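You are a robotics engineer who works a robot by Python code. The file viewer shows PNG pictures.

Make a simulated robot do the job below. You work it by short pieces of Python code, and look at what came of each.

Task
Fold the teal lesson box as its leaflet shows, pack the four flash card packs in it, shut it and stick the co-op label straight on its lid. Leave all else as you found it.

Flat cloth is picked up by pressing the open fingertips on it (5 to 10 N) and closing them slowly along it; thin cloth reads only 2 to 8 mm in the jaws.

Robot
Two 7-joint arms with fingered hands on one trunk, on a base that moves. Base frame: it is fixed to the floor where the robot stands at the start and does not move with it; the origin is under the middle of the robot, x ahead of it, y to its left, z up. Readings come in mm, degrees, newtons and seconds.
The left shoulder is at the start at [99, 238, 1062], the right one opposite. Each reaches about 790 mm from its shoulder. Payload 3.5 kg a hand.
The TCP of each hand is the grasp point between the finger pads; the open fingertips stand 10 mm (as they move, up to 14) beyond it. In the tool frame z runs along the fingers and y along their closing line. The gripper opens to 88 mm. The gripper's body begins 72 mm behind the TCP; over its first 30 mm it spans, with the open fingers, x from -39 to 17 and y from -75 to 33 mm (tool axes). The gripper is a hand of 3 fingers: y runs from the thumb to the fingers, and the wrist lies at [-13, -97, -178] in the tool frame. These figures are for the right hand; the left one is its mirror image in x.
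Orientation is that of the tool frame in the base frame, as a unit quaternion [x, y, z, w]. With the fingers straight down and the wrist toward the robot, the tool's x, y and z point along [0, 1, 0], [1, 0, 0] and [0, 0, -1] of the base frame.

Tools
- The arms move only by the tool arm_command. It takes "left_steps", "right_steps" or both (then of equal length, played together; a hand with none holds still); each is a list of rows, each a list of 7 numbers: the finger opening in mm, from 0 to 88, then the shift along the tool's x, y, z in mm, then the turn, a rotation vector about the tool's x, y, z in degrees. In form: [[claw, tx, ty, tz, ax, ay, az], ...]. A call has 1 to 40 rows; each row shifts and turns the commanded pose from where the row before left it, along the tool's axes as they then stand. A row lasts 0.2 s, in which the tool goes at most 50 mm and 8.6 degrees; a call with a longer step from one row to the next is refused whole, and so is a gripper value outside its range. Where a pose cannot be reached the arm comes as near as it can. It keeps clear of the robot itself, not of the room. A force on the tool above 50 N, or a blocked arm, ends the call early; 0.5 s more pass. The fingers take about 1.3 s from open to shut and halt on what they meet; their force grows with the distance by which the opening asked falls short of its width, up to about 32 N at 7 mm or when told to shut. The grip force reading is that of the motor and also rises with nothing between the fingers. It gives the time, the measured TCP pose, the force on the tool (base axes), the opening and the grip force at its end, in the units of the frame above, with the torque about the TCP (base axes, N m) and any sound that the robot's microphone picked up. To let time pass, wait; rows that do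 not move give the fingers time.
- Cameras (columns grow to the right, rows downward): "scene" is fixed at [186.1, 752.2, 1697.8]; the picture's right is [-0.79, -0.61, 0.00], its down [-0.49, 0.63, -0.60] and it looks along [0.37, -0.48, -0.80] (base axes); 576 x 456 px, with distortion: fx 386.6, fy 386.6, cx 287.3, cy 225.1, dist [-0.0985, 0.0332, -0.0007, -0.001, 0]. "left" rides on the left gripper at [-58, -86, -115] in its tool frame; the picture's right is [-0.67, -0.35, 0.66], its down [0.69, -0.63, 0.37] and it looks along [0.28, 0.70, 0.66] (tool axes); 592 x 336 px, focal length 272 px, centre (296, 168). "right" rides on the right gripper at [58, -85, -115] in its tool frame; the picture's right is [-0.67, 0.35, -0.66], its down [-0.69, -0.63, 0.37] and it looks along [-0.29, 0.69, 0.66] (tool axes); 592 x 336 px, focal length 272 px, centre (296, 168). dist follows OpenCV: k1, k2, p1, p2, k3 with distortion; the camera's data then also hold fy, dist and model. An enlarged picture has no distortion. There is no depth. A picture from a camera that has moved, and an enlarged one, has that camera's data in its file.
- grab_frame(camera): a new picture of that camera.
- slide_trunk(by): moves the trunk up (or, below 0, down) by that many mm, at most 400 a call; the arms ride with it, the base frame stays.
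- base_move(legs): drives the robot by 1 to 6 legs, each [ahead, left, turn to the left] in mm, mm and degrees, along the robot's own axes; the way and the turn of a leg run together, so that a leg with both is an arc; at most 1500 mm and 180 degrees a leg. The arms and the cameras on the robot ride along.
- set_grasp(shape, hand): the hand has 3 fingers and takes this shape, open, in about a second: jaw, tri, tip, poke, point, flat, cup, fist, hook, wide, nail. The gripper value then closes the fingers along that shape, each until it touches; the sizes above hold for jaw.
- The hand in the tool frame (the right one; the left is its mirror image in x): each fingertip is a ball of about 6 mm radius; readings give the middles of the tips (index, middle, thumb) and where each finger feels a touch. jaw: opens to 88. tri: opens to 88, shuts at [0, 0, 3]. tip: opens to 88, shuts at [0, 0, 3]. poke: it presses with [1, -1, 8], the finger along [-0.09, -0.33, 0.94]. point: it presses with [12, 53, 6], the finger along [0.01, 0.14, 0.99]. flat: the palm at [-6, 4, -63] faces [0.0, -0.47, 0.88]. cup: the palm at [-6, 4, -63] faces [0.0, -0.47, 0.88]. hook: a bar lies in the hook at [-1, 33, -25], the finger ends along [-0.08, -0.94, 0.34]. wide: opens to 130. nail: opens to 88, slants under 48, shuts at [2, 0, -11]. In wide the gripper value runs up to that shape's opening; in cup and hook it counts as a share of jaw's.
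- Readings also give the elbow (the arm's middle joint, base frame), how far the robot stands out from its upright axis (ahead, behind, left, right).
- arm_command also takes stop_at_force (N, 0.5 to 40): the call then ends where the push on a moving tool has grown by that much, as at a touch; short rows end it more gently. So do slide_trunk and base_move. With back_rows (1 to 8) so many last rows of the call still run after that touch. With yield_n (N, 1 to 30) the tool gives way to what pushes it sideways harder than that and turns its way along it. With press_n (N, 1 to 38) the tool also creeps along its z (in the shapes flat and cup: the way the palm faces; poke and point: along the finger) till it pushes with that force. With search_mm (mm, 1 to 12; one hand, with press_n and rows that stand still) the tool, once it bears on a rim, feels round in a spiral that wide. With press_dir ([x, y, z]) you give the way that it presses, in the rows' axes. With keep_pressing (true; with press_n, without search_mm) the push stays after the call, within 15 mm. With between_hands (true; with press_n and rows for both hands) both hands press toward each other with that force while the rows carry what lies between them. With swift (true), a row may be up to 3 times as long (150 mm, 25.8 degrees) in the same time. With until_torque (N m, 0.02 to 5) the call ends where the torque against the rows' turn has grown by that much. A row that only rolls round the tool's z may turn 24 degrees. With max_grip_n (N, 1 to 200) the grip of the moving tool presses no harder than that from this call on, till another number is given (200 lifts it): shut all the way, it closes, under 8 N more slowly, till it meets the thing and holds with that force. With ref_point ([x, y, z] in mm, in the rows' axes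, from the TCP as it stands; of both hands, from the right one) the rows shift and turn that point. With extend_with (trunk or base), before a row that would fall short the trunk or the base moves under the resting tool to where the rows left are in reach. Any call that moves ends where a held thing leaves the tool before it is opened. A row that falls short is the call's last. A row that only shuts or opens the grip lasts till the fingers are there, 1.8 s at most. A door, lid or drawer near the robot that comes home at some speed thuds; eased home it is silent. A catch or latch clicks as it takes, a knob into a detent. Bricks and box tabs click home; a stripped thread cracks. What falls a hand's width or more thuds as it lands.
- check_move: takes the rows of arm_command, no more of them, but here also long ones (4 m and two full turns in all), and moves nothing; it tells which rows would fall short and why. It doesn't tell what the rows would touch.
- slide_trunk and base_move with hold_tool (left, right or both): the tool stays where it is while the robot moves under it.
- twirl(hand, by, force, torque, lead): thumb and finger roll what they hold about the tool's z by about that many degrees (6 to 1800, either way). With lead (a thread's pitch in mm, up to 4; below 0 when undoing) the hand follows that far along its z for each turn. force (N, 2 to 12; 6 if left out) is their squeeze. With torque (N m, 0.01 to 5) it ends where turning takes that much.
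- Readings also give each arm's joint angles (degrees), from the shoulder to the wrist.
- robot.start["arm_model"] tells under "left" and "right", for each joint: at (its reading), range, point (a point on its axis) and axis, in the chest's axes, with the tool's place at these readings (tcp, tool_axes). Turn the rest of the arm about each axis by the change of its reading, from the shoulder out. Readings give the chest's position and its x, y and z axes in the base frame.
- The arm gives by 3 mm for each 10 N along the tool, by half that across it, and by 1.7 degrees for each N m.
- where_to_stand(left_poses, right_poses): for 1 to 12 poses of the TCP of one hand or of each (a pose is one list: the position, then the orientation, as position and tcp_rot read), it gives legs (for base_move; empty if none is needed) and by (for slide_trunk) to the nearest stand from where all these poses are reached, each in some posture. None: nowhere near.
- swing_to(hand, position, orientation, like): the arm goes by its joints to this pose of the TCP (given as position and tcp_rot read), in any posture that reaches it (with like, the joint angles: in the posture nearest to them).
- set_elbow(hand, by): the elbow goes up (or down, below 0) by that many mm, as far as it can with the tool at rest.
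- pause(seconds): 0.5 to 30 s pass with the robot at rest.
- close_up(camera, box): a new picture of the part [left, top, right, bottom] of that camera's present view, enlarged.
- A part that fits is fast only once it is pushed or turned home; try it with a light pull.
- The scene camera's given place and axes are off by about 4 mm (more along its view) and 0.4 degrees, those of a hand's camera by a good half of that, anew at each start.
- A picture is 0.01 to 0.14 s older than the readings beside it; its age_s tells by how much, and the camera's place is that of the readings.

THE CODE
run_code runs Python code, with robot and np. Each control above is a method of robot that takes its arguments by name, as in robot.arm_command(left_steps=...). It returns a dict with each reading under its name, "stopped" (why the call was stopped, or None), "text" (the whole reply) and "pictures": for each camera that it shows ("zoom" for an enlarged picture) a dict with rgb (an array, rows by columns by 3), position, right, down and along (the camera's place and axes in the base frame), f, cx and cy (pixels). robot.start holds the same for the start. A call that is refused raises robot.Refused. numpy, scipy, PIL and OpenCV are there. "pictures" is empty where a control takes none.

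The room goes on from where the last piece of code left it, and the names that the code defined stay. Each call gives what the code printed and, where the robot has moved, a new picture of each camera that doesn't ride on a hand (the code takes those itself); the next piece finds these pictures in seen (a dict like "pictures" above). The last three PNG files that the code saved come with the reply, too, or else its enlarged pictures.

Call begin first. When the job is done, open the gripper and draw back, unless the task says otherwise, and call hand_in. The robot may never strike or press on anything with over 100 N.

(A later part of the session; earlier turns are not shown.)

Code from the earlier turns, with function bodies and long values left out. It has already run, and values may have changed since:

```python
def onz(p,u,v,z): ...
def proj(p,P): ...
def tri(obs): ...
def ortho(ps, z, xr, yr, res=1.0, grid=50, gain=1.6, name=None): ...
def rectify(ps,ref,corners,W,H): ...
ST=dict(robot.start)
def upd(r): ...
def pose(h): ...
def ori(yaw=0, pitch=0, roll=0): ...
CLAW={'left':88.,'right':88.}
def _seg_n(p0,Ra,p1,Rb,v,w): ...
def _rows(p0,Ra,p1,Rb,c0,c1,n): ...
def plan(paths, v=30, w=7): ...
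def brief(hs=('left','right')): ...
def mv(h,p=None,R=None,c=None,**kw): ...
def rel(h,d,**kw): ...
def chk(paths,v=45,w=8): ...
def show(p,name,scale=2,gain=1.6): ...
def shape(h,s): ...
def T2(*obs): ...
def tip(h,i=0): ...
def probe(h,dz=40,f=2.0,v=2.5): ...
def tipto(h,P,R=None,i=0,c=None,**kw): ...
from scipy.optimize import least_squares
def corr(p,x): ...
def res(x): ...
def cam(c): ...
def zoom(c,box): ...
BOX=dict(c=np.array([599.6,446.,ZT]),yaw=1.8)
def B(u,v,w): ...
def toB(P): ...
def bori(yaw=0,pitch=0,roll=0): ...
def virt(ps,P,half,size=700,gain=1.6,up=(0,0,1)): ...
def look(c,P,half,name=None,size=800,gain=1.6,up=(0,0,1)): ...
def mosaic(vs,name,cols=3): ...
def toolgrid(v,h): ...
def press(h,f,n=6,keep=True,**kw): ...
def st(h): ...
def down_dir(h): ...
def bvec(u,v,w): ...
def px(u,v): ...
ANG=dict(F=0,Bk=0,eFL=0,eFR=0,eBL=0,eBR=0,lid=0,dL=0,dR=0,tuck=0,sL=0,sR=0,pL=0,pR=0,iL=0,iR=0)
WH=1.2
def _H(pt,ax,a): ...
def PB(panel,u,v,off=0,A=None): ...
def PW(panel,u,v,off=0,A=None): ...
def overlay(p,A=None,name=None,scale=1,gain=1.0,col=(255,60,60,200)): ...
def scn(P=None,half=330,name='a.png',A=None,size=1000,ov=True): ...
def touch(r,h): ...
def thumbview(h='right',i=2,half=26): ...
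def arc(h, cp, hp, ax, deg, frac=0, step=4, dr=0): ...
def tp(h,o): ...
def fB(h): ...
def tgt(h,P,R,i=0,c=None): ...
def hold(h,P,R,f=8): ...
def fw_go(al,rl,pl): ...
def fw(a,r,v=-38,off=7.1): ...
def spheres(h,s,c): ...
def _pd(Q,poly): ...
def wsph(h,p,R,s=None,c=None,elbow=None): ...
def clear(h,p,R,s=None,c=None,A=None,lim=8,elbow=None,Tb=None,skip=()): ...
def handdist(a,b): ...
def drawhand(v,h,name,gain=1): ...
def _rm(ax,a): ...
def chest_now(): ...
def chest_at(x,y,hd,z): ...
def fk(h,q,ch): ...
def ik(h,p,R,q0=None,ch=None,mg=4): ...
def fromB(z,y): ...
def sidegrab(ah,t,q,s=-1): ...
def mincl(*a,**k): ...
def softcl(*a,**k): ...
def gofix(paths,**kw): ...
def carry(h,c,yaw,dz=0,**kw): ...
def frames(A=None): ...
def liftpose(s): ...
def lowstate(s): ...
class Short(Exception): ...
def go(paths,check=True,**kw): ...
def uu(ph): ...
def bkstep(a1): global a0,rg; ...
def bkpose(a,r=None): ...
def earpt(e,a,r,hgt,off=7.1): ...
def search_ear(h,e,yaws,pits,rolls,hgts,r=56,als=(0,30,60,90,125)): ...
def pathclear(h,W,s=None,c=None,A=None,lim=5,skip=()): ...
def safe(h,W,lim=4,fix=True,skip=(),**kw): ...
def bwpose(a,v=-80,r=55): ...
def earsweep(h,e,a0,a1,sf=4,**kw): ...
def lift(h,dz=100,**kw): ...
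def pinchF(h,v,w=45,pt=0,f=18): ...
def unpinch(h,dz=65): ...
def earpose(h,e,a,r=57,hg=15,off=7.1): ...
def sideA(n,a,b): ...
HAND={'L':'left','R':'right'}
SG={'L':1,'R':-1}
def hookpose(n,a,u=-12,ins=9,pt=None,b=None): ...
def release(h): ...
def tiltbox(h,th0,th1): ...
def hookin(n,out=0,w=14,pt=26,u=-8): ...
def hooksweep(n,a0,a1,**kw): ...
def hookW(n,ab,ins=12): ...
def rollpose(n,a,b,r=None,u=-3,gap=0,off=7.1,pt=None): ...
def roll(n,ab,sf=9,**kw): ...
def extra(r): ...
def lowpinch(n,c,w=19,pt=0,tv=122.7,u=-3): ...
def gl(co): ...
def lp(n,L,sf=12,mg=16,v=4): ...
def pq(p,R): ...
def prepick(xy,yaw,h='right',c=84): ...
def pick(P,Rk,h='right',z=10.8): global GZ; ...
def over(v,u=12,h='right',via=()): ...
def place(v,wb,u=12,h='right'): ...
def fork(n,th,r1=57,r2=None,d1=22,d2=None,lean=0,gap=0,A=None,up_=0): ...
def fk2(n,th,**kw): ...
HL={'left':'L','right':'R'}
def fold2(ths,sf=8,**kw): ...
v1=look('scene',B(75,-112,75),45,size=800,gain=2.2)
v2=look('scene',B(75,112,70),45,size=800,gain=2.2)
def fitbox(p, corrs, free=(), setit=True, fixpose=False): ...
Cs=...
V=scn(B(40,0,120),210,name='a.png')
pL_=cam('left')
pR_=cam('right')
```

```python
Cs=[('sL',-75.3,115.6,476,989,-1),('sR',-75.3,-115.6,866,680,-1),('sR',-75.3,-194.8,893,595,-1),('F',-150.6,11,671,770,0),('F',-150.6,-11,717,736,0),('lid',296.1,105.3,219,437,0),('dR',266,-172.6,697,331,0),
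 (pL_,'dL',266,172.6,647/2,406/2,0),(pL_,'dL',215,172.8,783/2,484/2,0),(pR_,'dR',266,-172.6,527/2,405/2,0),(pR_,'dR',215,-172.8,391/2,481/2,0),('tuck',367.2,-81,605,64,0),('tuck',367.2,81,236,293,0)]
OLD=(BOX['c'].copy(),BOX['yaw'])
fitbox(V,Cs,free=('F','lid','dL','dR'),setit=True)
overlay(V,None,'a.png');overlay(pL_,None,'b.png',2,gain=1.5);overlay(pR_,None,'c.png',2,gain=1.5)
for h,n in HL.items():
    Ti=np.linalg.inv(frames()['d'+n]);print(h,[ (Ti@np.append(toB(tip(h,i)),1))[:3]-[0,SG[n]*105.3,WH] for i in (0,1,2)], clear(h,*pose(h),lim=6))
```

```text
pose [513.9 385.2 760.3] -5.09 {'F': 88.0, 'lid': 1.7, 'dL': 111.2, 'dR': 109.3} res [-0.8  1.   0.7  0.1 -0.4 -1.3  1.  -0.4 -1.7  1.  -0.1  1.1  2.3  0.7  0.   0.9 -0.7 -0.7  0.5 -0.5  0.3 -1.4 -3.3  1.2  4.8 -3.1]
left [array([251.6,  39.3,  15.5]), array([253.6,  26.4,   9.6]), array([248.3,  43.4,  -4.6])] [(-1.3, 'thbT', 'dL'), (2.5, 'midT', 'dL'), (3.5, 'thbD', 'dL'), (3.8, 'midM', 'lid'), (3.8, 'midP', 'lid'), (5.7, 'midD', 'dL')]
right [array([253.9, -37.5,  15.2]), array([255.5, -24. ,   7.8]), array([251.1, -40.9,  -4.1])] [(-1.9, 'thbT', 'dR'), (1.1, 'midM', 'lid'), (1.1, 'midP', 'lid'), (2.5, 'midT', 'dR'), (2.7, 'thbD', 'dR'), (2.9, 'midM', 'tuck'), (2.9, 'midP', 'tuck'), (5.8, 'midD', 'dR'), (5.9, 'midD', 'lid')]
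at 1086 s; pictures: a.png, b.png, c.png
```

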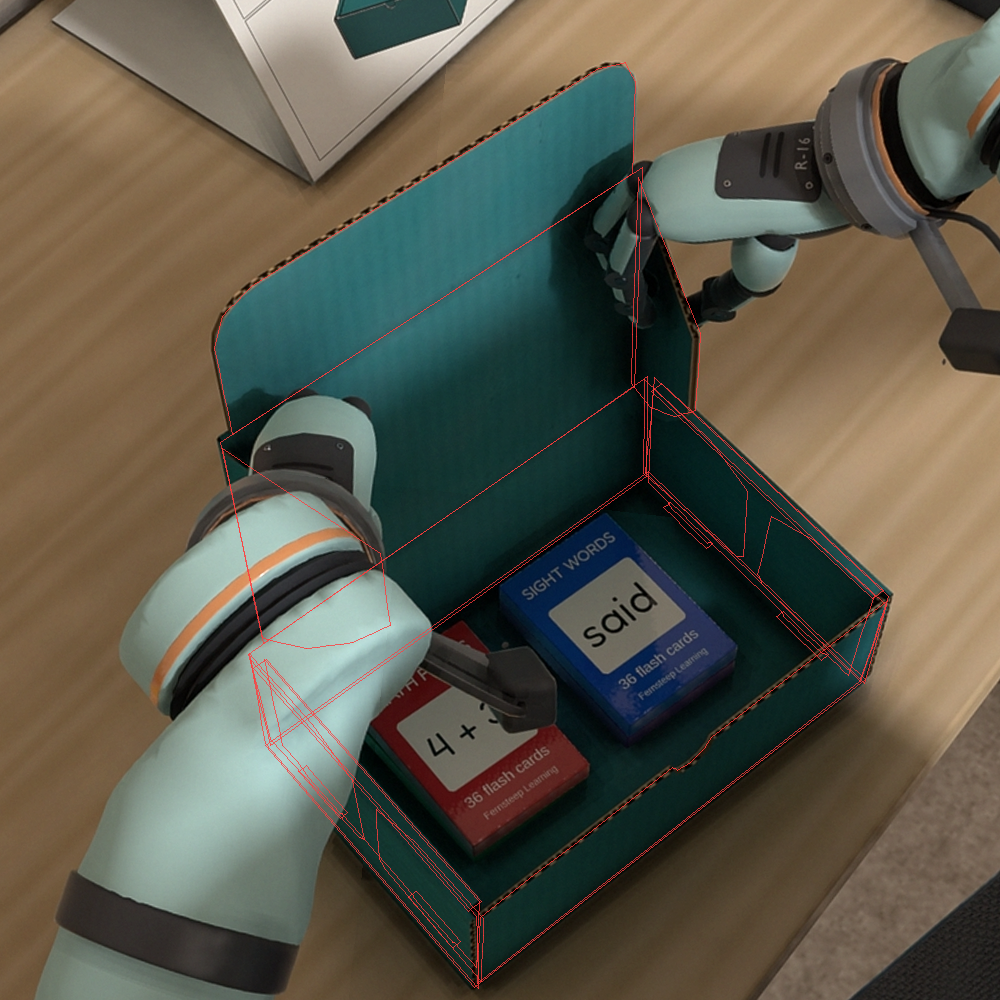

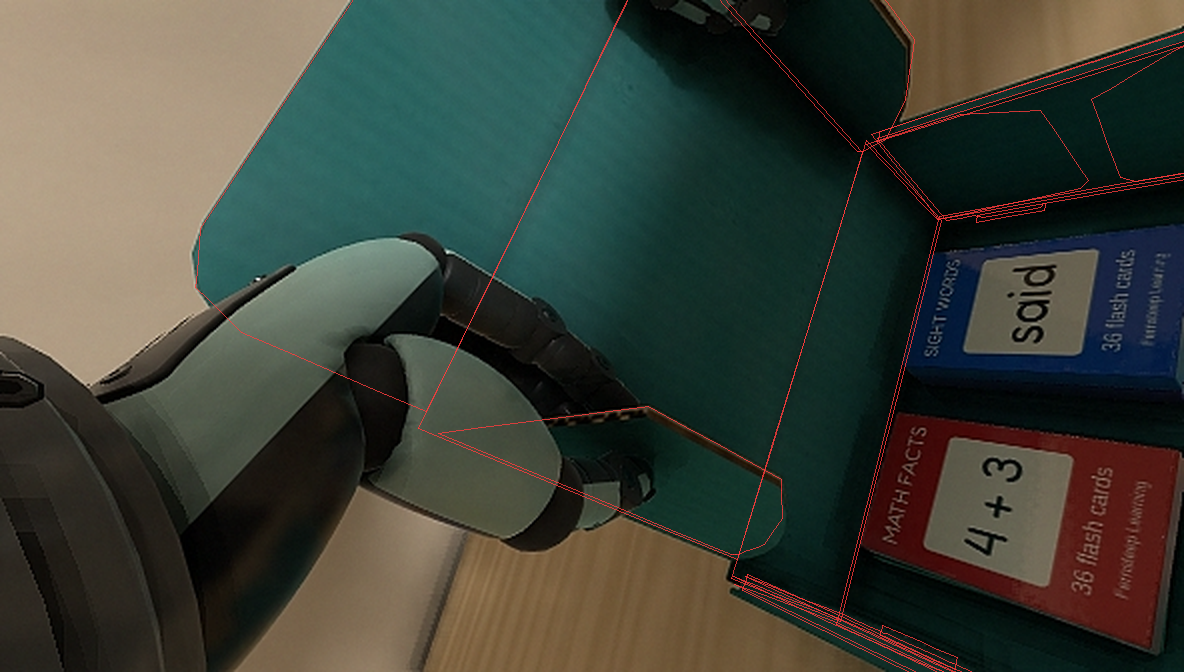

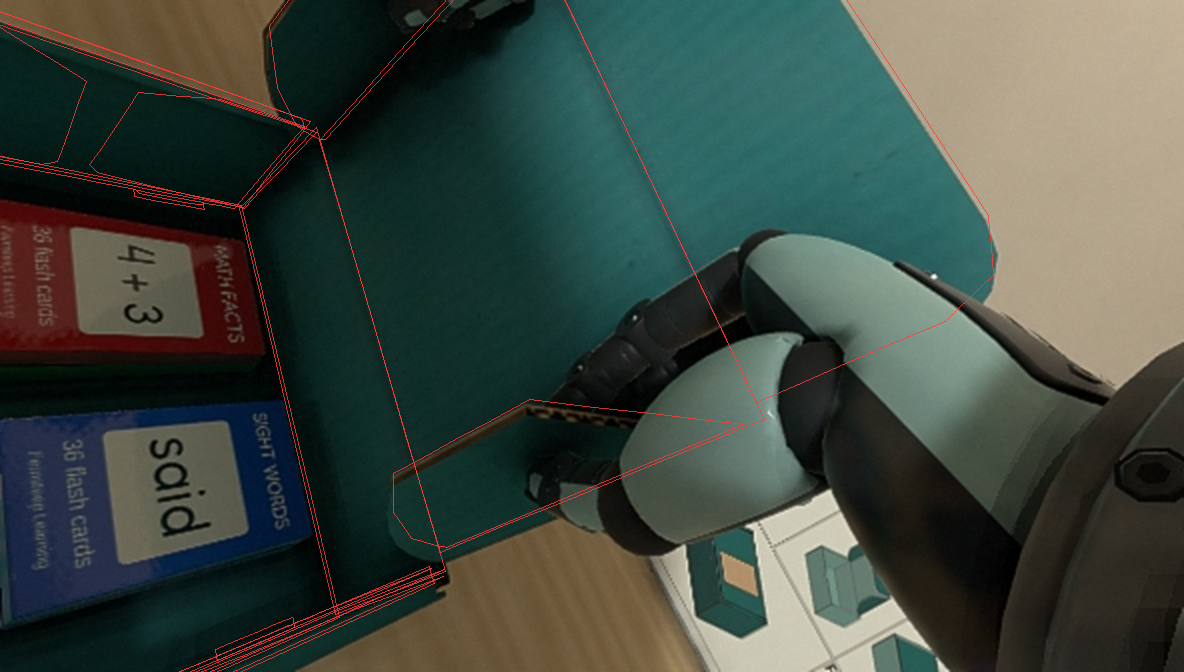

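```python
OFFS={}
for h,n,r1_,r2_ in (('left','L',43.4,26.4),('right','R',41,24)):
    f_=fork(n,ANG['d'+n],r1=r1_,r2=r2_,d1=25,d2=26);OFFS[h]=pose(h)[0]-f_[0];print(h,OFFS[h],np.degrees((f_[1].inv()*pose(h)[1]).as_rotvec()),f_[2],CLAW[h])
def fk3(n,th,gap=0,up_=0):
    h=HAND[n];r1_=np.interp(th,[110,127],[43,46]);f_=fork(n,th,r1=r1_,r2=r1_-np.interp(th,[110,127],[17,9]),d1=25,d2=26,gap=gap,up_=up_)
    return (f_[0]+OFFS[h],f_[1],f_[2])
for th in (115,121,127):
    for h,n in HL.items():
        f_=fk3(n,th);print(th,h,round(f_[2],1),clear(h,f_[0],f_[1],'jaw',f_[2],{'d'+n:th},lim=5,skip=('d'+n,)))
r=go({h:[fk3(n,t) for t in (115,121,127)] for h,n in HL.items()},v=3,w=3,quiet=True,stop_at_force=8,max_grip_n=14);r2=upd(robot.pause(seconds=0.6))
for h in HL: print(h,fB(h),ST[h+'_moment'],'w',ST[h+'_gripper_width'],'g',ST[h+'_grasp_force'],touch(r2,h))
ANG.update(dL=127,dR=127)
V=scn(B(40,0,120),210,name='a.png')
pL_=cam('left'); overlay(pL_,None,'b.png',2,gain=1.5)
pR_=cam('right'); overlay(pR_,None,'c.png',2,gain=1.5)
```

```text
left [-1.3 -2.5 -0.8] [-2.   0.  -3.8] 7.840131693441883 10.68501045049377
right [0.3 2.6 0.7] [-1.5 -1.1  5.4] 7.840131693441862 10.68501045049377
115 left 5.8 []
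115 right 5.8 [(4.2, 'midM', 'lid'), (4.2, 'midP', 'lid')]
121 left 3.4 []
121 right 3.4 [(4.9, 'midM', 'lid'), (4.9, 'midP', 'lid')]
127 left 1.4 []
127 right 1.4 []
left [-0.1  4.5  0.2] [0.03, -0.02, -0.03] w 5.8 g 14.4 left_touch: [[-3.7, 0.6, 2.7], [9.4, -0.4, -0.1], [1.4, -2.2, 1.7]]
right [ 0.4 -4.3  1.8] [0.01, -0.01, -0.03] w 4.6 g 14.0 right_touch: [[5.2, 1.4, 2.6], [-8.9, 0.3, 0.9], [-1.3, -2.0, 2.4]]
at 1088 s; pictures: scene, a.png, b.png, c.png
```

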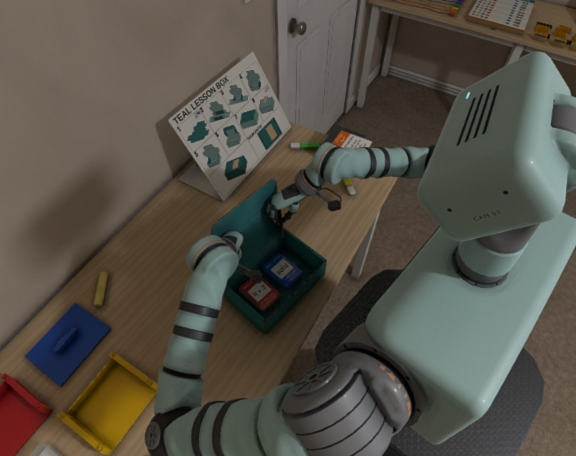

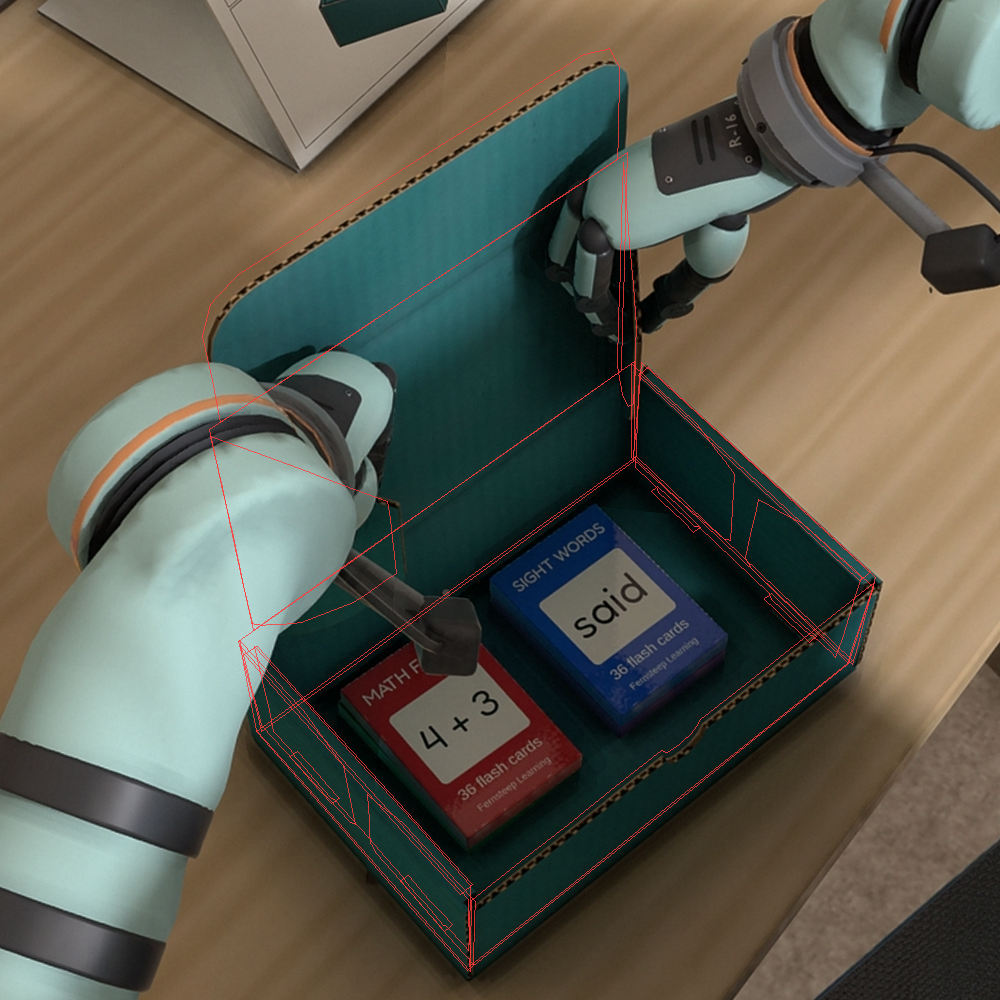

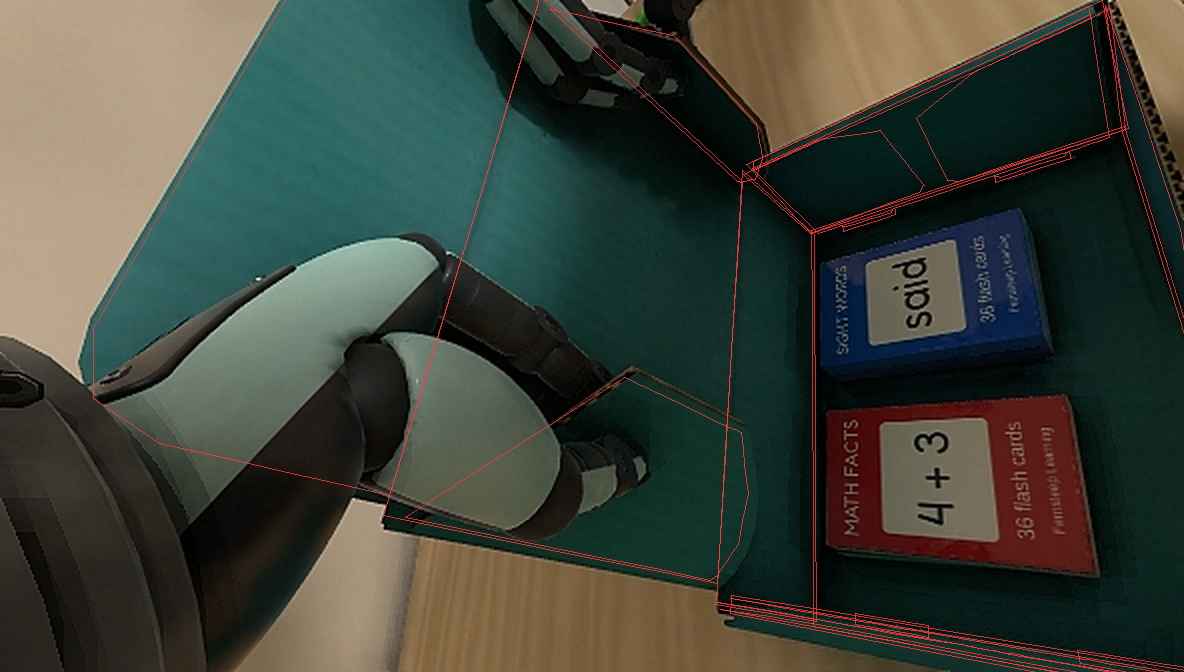

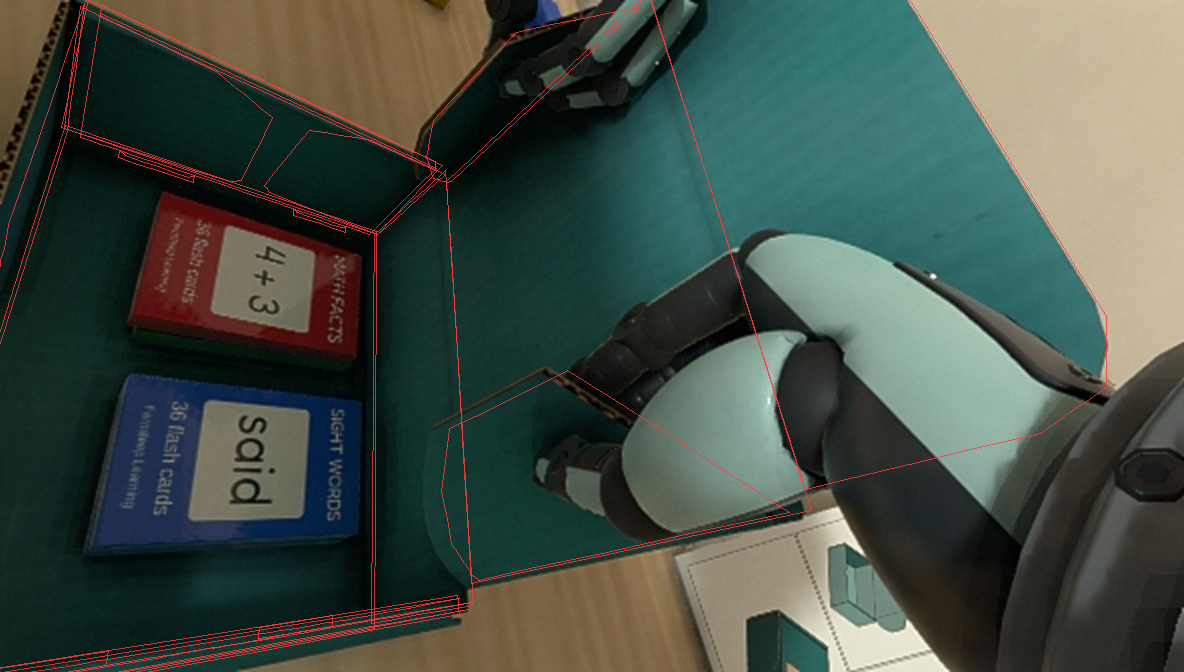

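```python
def fk4(n,th,gap,up_=0):
    h=HAND[n];f_=fork(n,th,r1=49,r2=37,d1=25,d2=26,gap=gap,up_=up_);return (f_[0]+0.5*OFFS[h],f_[1],f_[2])
r=go({h:[fk4(n,121,1.5),fk4(n,110,3),fk4(n,100,4),fk4(n,91,5)] for h,n in HL.items()},v=4,w=3,quiet=True,stop_at_force=8);r2=upd(robot.pause(seconds=0.6))
for h in HL: print(h,fB(h),'w',ST[h+'_gripper_width'],touch(r2,h))
ANG.update(dL=92,dR=92)
V=scn(B(40,0,120),210,name='a.png')
pL_=cam('left'); overlay(pL_,None,'b.png',2,gain=1.5)
pR_=cam('right'); overlay(pR_,None,'c.png',2,gain=1.5)
```

```text
left [ 0.   0.1 -0.4] w 10.0 None
right [ 0.2 -0.3  0. ] w 11.8 None
at 1093 s; pictures: scene, a.png, b.png, c.png
```

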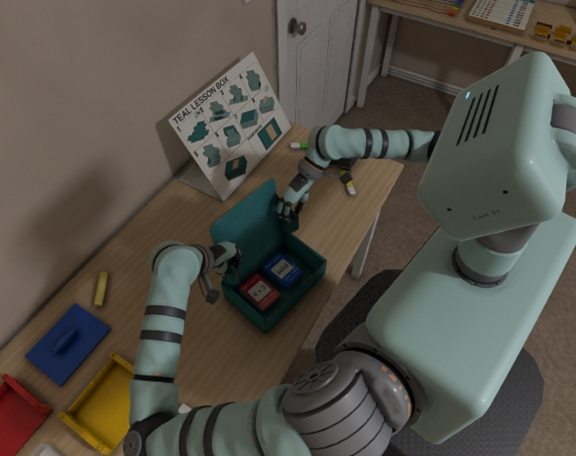

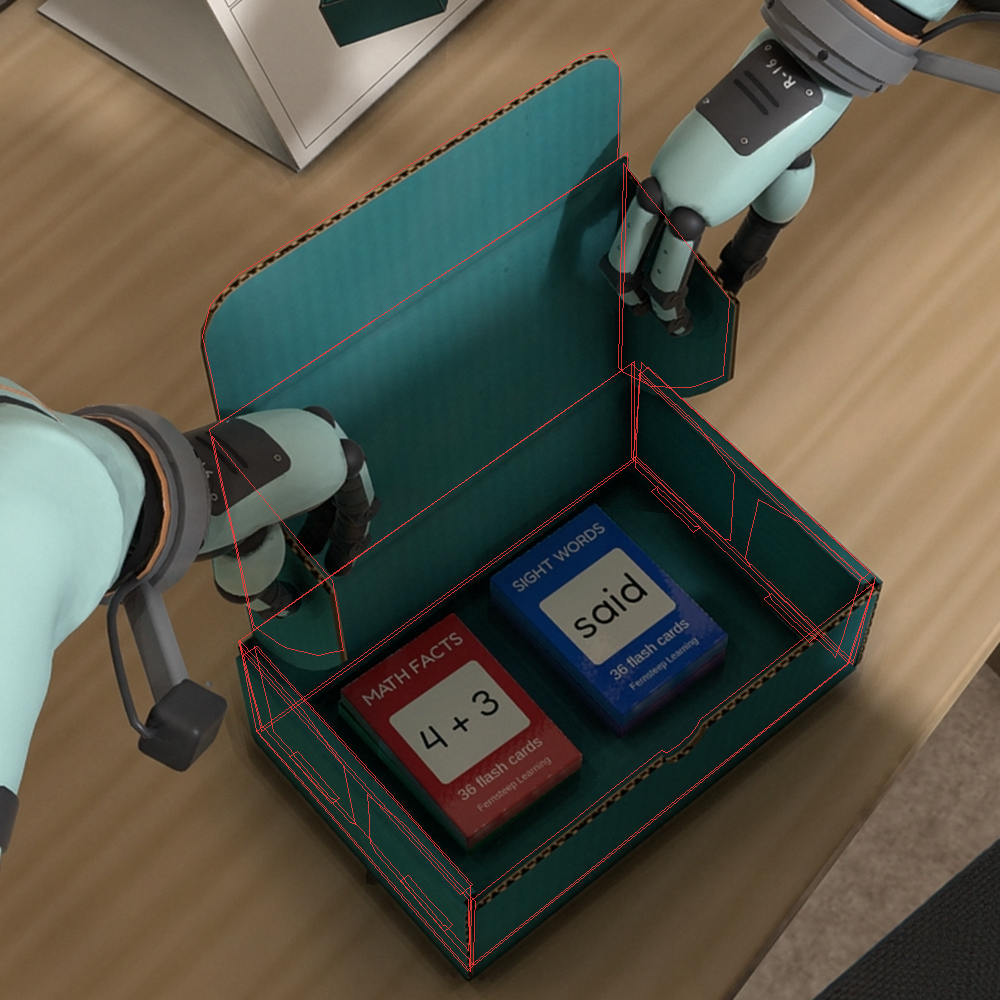

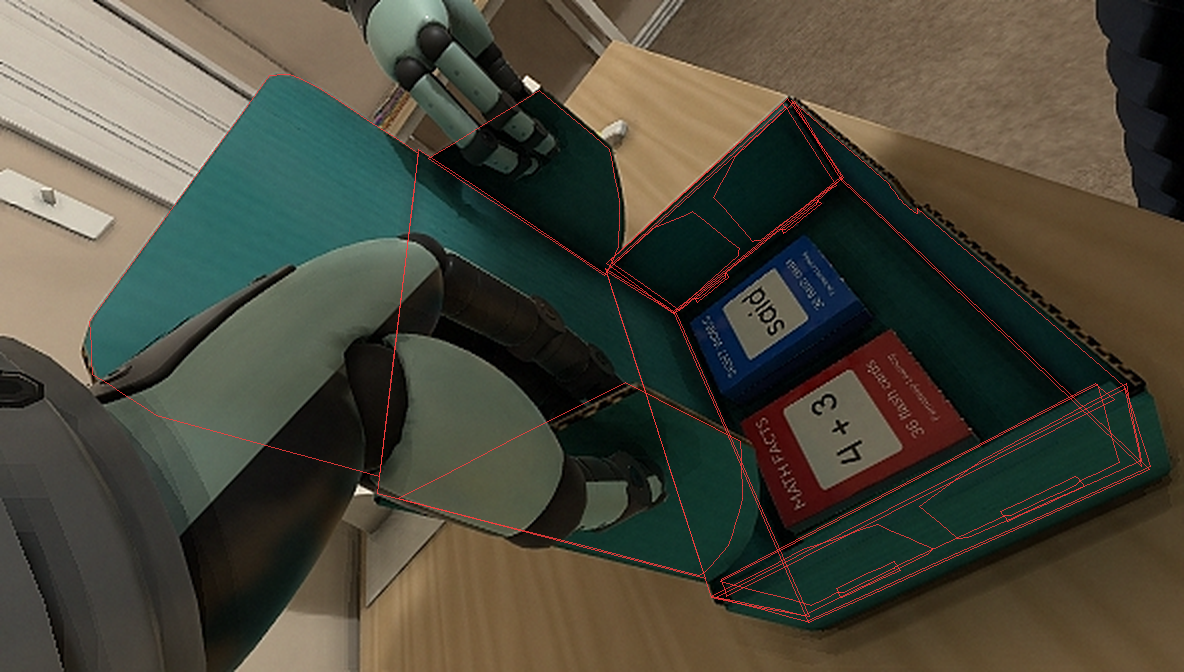

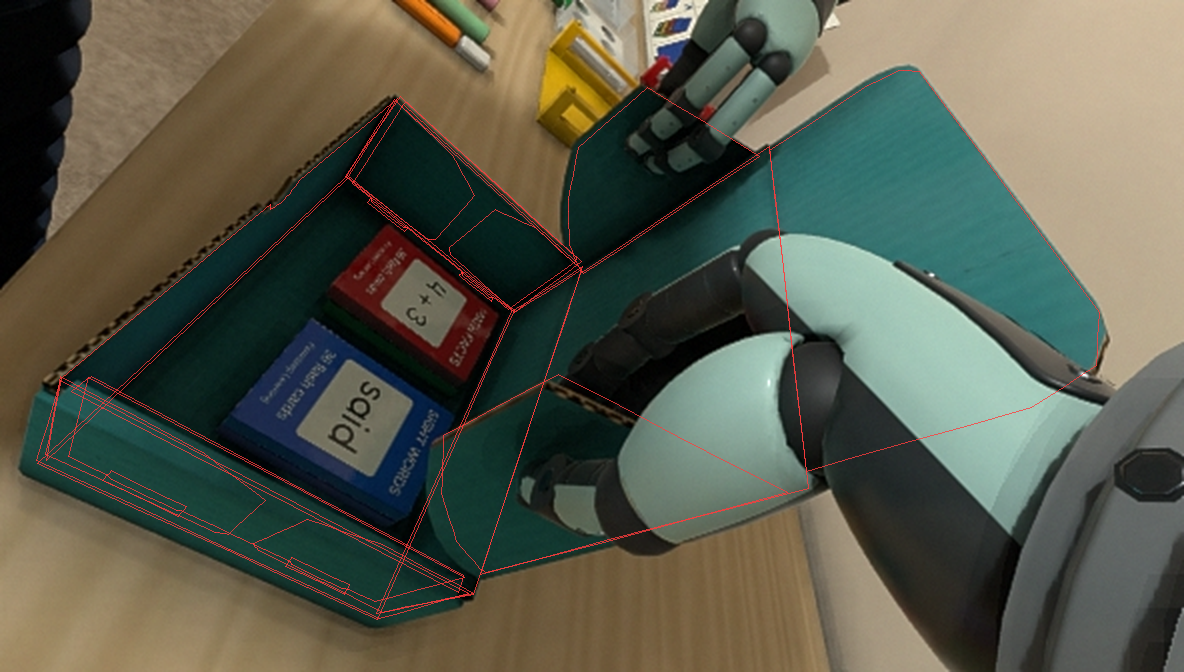

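```python
Cs=[('sL',-75.3,115.6,469,979,-1),('sR',-75.3,-115.6,860,665,-1),('sR',-75.3,-194.8,882,582,-1),('sL',75.3,194.8,236,657,-1),('F',-150.6,11,660,760,0),('F',-150.6,-11,707,725,0),('lid',296.1,105.3,209,430,0),('lid',296.1,-105.3,626,157,0),('dR',266,-172.6,737,301,0),('dL',266,172.6,333,579,0)]
fitbox(V,Cs,free=('F','lid','dL','dR'),setit=False)
fitbox(V,Cs+[(pL_,'dL',266,172.6,633/2,383/2,0),(pR_,'dR',266,-172.6,553/2,378/2,0),(pL_,'dR',266,-172.6,540/2,88/2,0),(pR_,'dL',266,172.6,646/2,86/2,0)],free=('F','lid','dL','dR'),setit=True)
v1=look('scene',B(45,-108,130),75,size=900,gain=2.2); overlay(v1,None,'b.png')
v2=look('scene',B(45,108,130),75,size=900,gain=2.2); overlay(v2,None,'c.png')
```

```text
pose [510.9 386.7 760.3] -5.2 {'F': 88.5, 'lid': 1.1, 'dL': 94.1, 'dR': 90.7} res [-0.3  0.9 -0.8  1.6  0.1 -0.6  0.8 -1.7  1.8 -1.  -1.5  0.7 -0.5  0.7  0.2 -0.8 -0.5 -0.8  0.7  0.9]
pose [511.5 386.6 760.3] -5.14 {'F': 88.1, 'lid': 1.2, 'dL': 93.6, 'dR': 90.5} res [-0.5  0.5 -1.2  1.  -0.3 -1.1  0.5 -1.9  1.9 -1.1 -1.4  0.7 -0.7  0.6 -0.2 -1.1 -0.7 -1.2  0.1  1.2 -1.3 -1.2 -0.3 -1.2  0.1 -1.7 -0.1 -1.3]
at 1093 s; pictures: b.png, c.png
```

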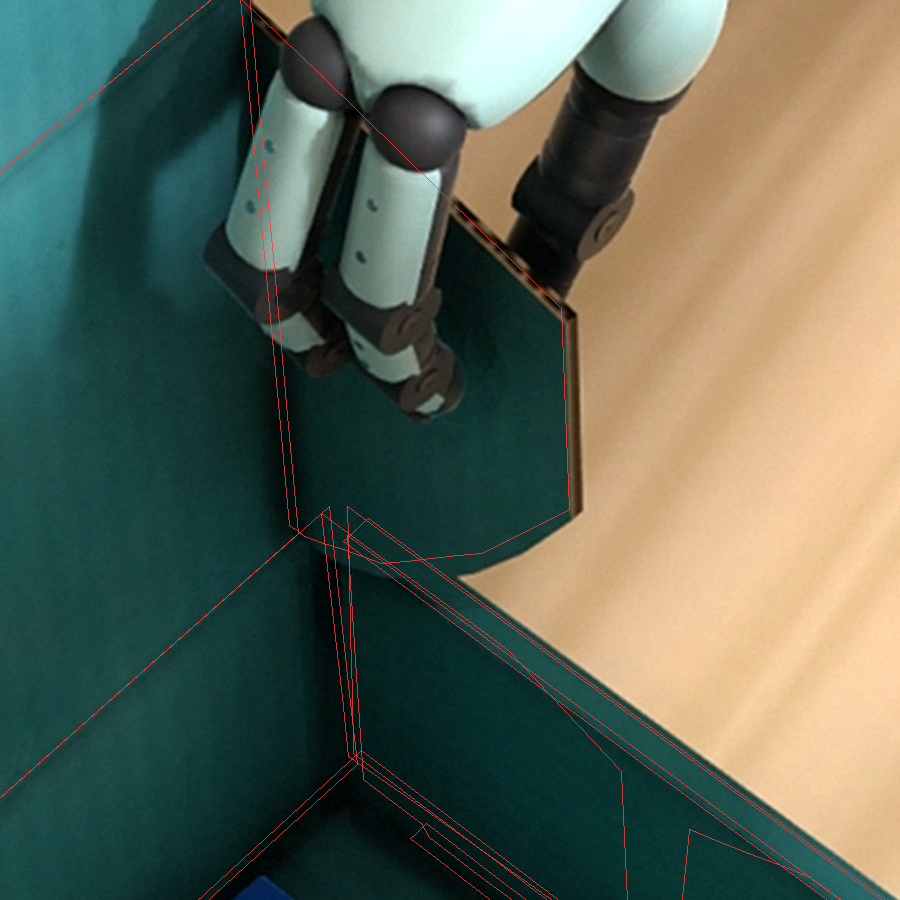

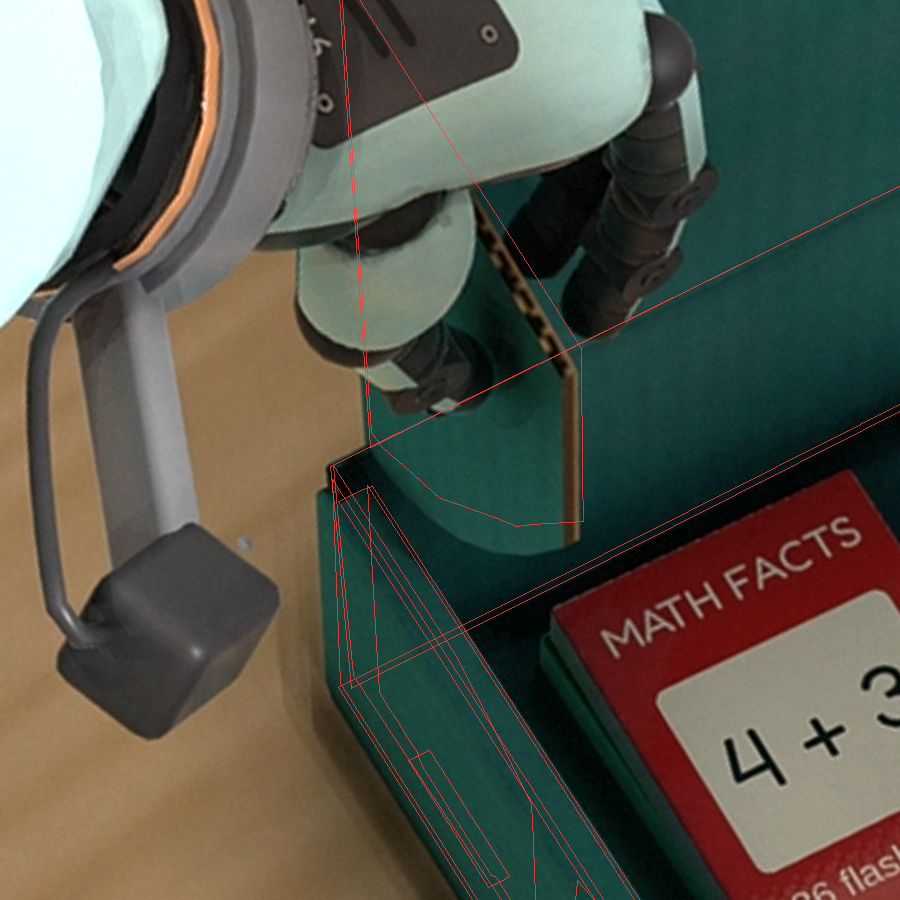

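```python
def fk5(n,th,gap):
    h=HAND[n];f_=fork(n,th,r1=47,r2=np.interp(th,[110,127],[35,38]),d1=25,d2=26,gap=gap);return (f_[0]+OFFS[h],f_[1],f_[2])
r=go({h:[fk5(n,97,3),fk5(n,106,2),fk5(n,115,1),fk5(n,123,0),fk5(n,130.5,0)] for h,n in HL.items()},v=3,w=3,quiet=True,stop_at_force=9,max_grip_n=14);r2=upd(robot.pause(seconds=0.6))
for h in HL: print(h,fB(h),ST[h+'_moment'],'w',ST[h+'_gripper_width'],'g',ST[h+'_grasp_force'],touch(r2,h))
r=go({h:[fk4(n,124,1.5),fk4(n,113,3),fk4(n,103,4),fk4(n,94,5)] for h,n in HL.items()},v=4,w=3,quiet=True,stop_at_force=8);r2=upd(robot.pause(seconds=0.6))
for h in HL: print(h,fB(h),'w',ST[h+'_gripper_width'],touch(r2,h))
r=go({h:[(pose(h)[0]+bvec(-6,0,36),)] for h in HL},v=6,quiet=True,stop_at_force=4)
r=go({h:[(pose(h)[0]+bvec(-70,SG[n]*75,10),bori(-SG[n]*50,5))] for h,n in HL.items()})
ANG.update(dL=95,dR=95)
V=scn(B(40,0,120),210,name='a.png')
pL_=cam('left'); overlay(pL_,None,'b.png',2,gain=1.5)
pR_=cam('right'); overlay(pR_,None,'c.png',2,gain=1.5)
```

```text
left [-0.3  2.7  0.1] [0.04, -0.02, 0.01] w 1.0 g 14.0 left_touch: [[-4.3, 1.2, 2.3], [9.5, 1.0, 2.5], [0.7, -2.0, 3.0]]
right [ 0.6 -3.2  1.9] [0.0, -0.03, -0.05] w 5.6 g 13.8 right_touch: [[4.3, 4.0, 2.0], [-8.0, 2.3, 2.6], [0.6, 0.2, 1.1]]
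left [-0.   0.2  0.1] w 11.3 None
right [-0.1 -0.   0.2] w 12.2 None
left [486.9 565.5 987.4] y [0.57, -0.82, 0.08] z [0.04, -0.07, -1.0] F [-0.1, 0.0, 0.4] w 11.3 g 0.0 J [21, 68, -25, 140, 82, -71, 33] E [300, 916, 1112]
right [454.8 216.7 986.8] y [0.7, 0.7, 0.08] z [0.06, 0.06, -1.0] F [-0.1, 0.2, 0.6] w 12.7 g 0.1 J [24, 71, -29, 141, 79, -68, 36] E [217, -102, 1128]
  OFF right [-3.1 -2.9  1.4] 0.3
at 1105 s; pictures: scene, a.png, b.png, c.png
```

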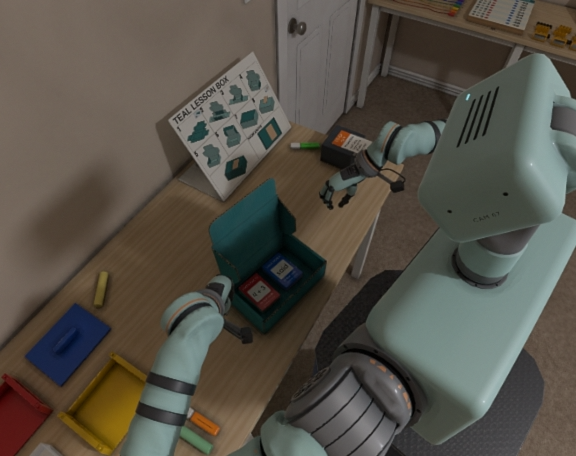

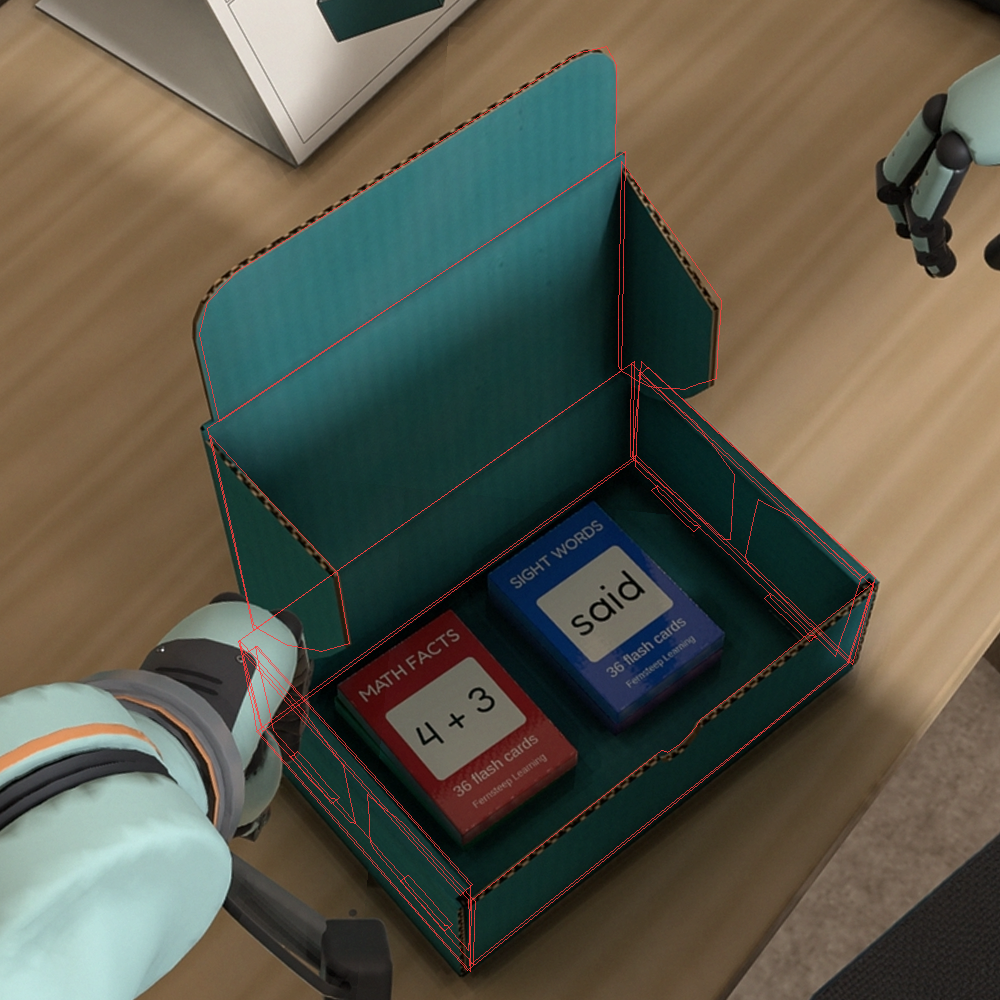

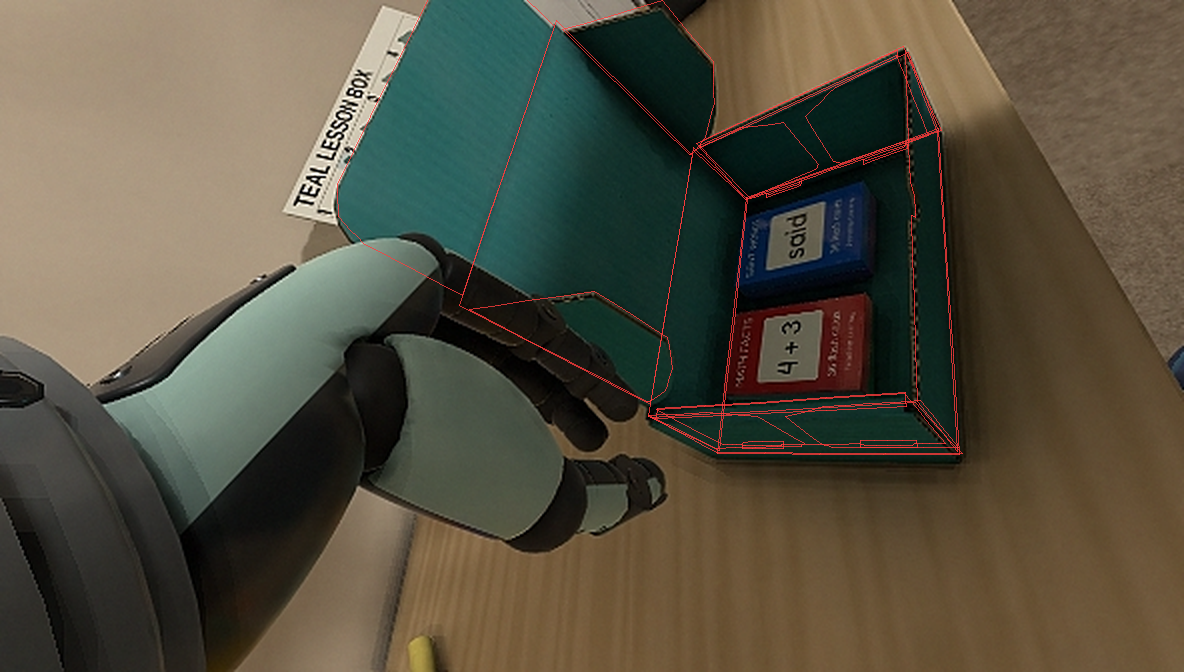

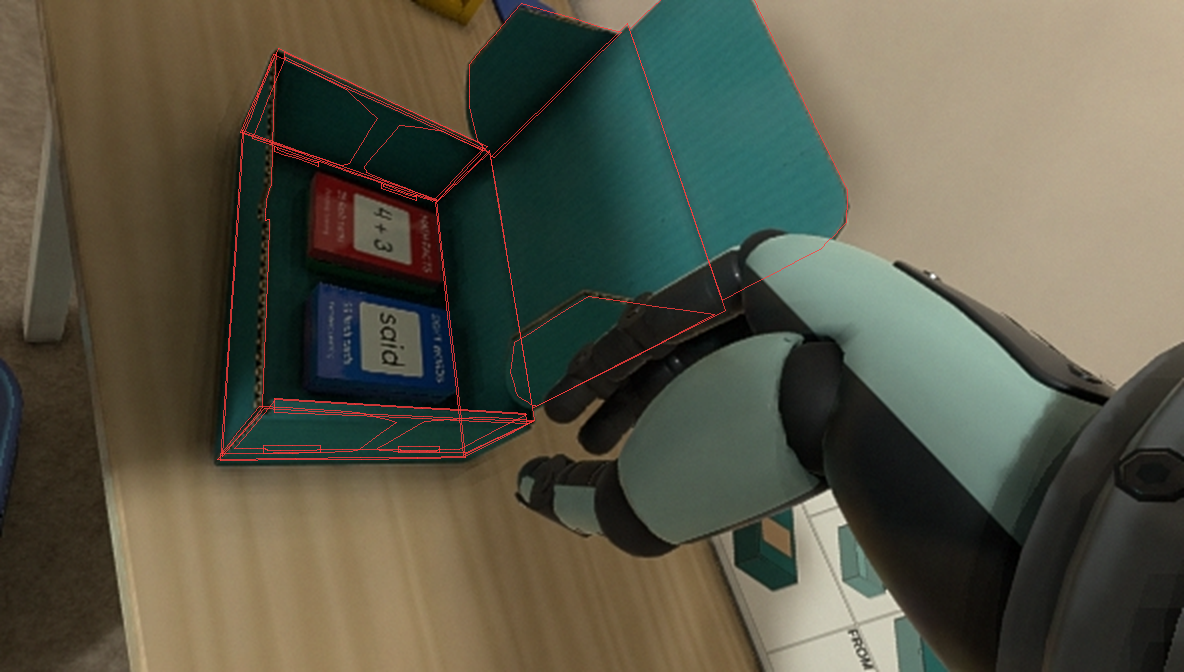

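```python
Cs=[('sL',-75.3,115.6,464,976,-1),('sR',-75.3,-115.6,857,662,-1),('sR',-75.3,-194.8,879,581,-1),('F',-150.6,11,657,757,0),('F',-150.6,-11,704,722,0),('lid',296.1,105.3,203,429,0),('lid',296.1,-105.3,622,155,0),('dR',266,-172.6,717,307,0),('dL',266,172.6,338,576,0)]
fitbox(V,Cs,free=('F','lid','dL','dR'),setit=True)
def tuckpose(th,al=None,r=54,v0=-15,gap=0,out=0,A=None):
    al=np.interp(th,[0,30,65,100],[35,25,0,-12]) if al is None else al
    A={**(A or {}),'tuck':th};d=(14.2+2*gap)*np.tan(np.radians(al))
    T=PB('tuck',296.1+r-d/2+out-5,v0,7.1+gap,A);F=PB('tuck',296.1+r+d/2+out-5,v0,-7.1-gap,A);y=F-T;L=np.linalg.norm(y);y/=L
    Rf=fromB([y[2],0,-y[0]],y);return (B(*((T+F)/2))-Rf.apply([0,-0.5,2.5]),Rf,float(max(L-13,0)))
for th in (0,30,65,100):
    f_=tuckpose(th);print(th,toB(f_[0]),round(f_[2],1),round(np.degrees(np.arctan2(*f_[1].apply([0,1,0])[[2,0]]))),[x for x in clear('right',f_[0],f_[1],'jaw',f_[2],{'tuck':th},lim=12) if x[0]<2 or x[2]!='tuck'])
Wt=[(B(-20,-120,330),bori(15,20),34),tuckpose(0,gap=7,out=42),tuckpose(0,gap=7)]
print(pathclear('right',Wt,c=24,lim=3))
print(chk({'right':Wt+[tuckpose(t) for t in range(0,101,10)]})[:500])
safe('left',[(B(30,260,200),bori(-85,22),30)])
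```

```text
pose [510.5 388.1 760.3] -5.32 {'F': 88.3, 'lid': 1.3, 'dL': 96.5, 'dR': 97.6} res [ 0.3  0.7 -1.   1.6 -0.2 -1.4  1.6 -0.8 -1.7  0.9  0.6  0.3  0.7 -0.8 -0.  -0.1 -0.3 -0.4]
0 [ 87.8 -15.  274.1] 4.3 32 [(-4.5, 'idxM', 'tuck'), (-3.0, 'idxD', 'tuck'), (0.2, 'idxT', 'tuck'), (0.3, 'midT', 'tuck'), (0.3, 'thbT', 'tuck')]
30 [ 62.3 -15.  268.2] 2.7 52 [(-1.3, 'idxM', 'tuck'), (-1.0, 'idxD', 'tuck'), (0.2, 'idxT', 'tuck'), (0.2, 'midT', 'tuck'), (0.2, 'thbT', 'tuck')]
65 [ 41.  -15.  247.1] 1.2 62 [(-0.0, 'idxT', 'tuck'), (0.0, 'midT', 'tuck'), (-0.0, 'thbT', 'tuck')]
100 [ 35.3 -15.  217.2] 1.5 85 [(-0.1, 'idxT', 'tuck'), (-0.1, 'midT', 'tuck'), (-0.1, 'thbT', 'tuck')]
[(2.6, 'idxM', 'tuck')]
right hand would fall short: row 2, 3, 4, 5 (row 2: joint 4 at its end (1 is at the shoulder); short by 24.0 mm and 8.0 degrees; another posture of the arm reaches the last pose; with extend_with the robot looks for a place from which the rows are in reach)
right fingertips at the last pose, as now bent (base frame): [[551.0, 376.0, 989.0], [550.0, 361.0, 989.0], [548.0, 371.0, 965.0]]
left [562.8 644.3 961.9] y [-0.0, -0.93, 0.37] z [0.0, -0.37, -0.93] F [1.1, -0.3, 0.5] w 29.2 g 0.1 J [21, 61, -17, 97, 143, -84, -49] E [304, 900, 1084]
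at 1108 s; pictures: scene
```

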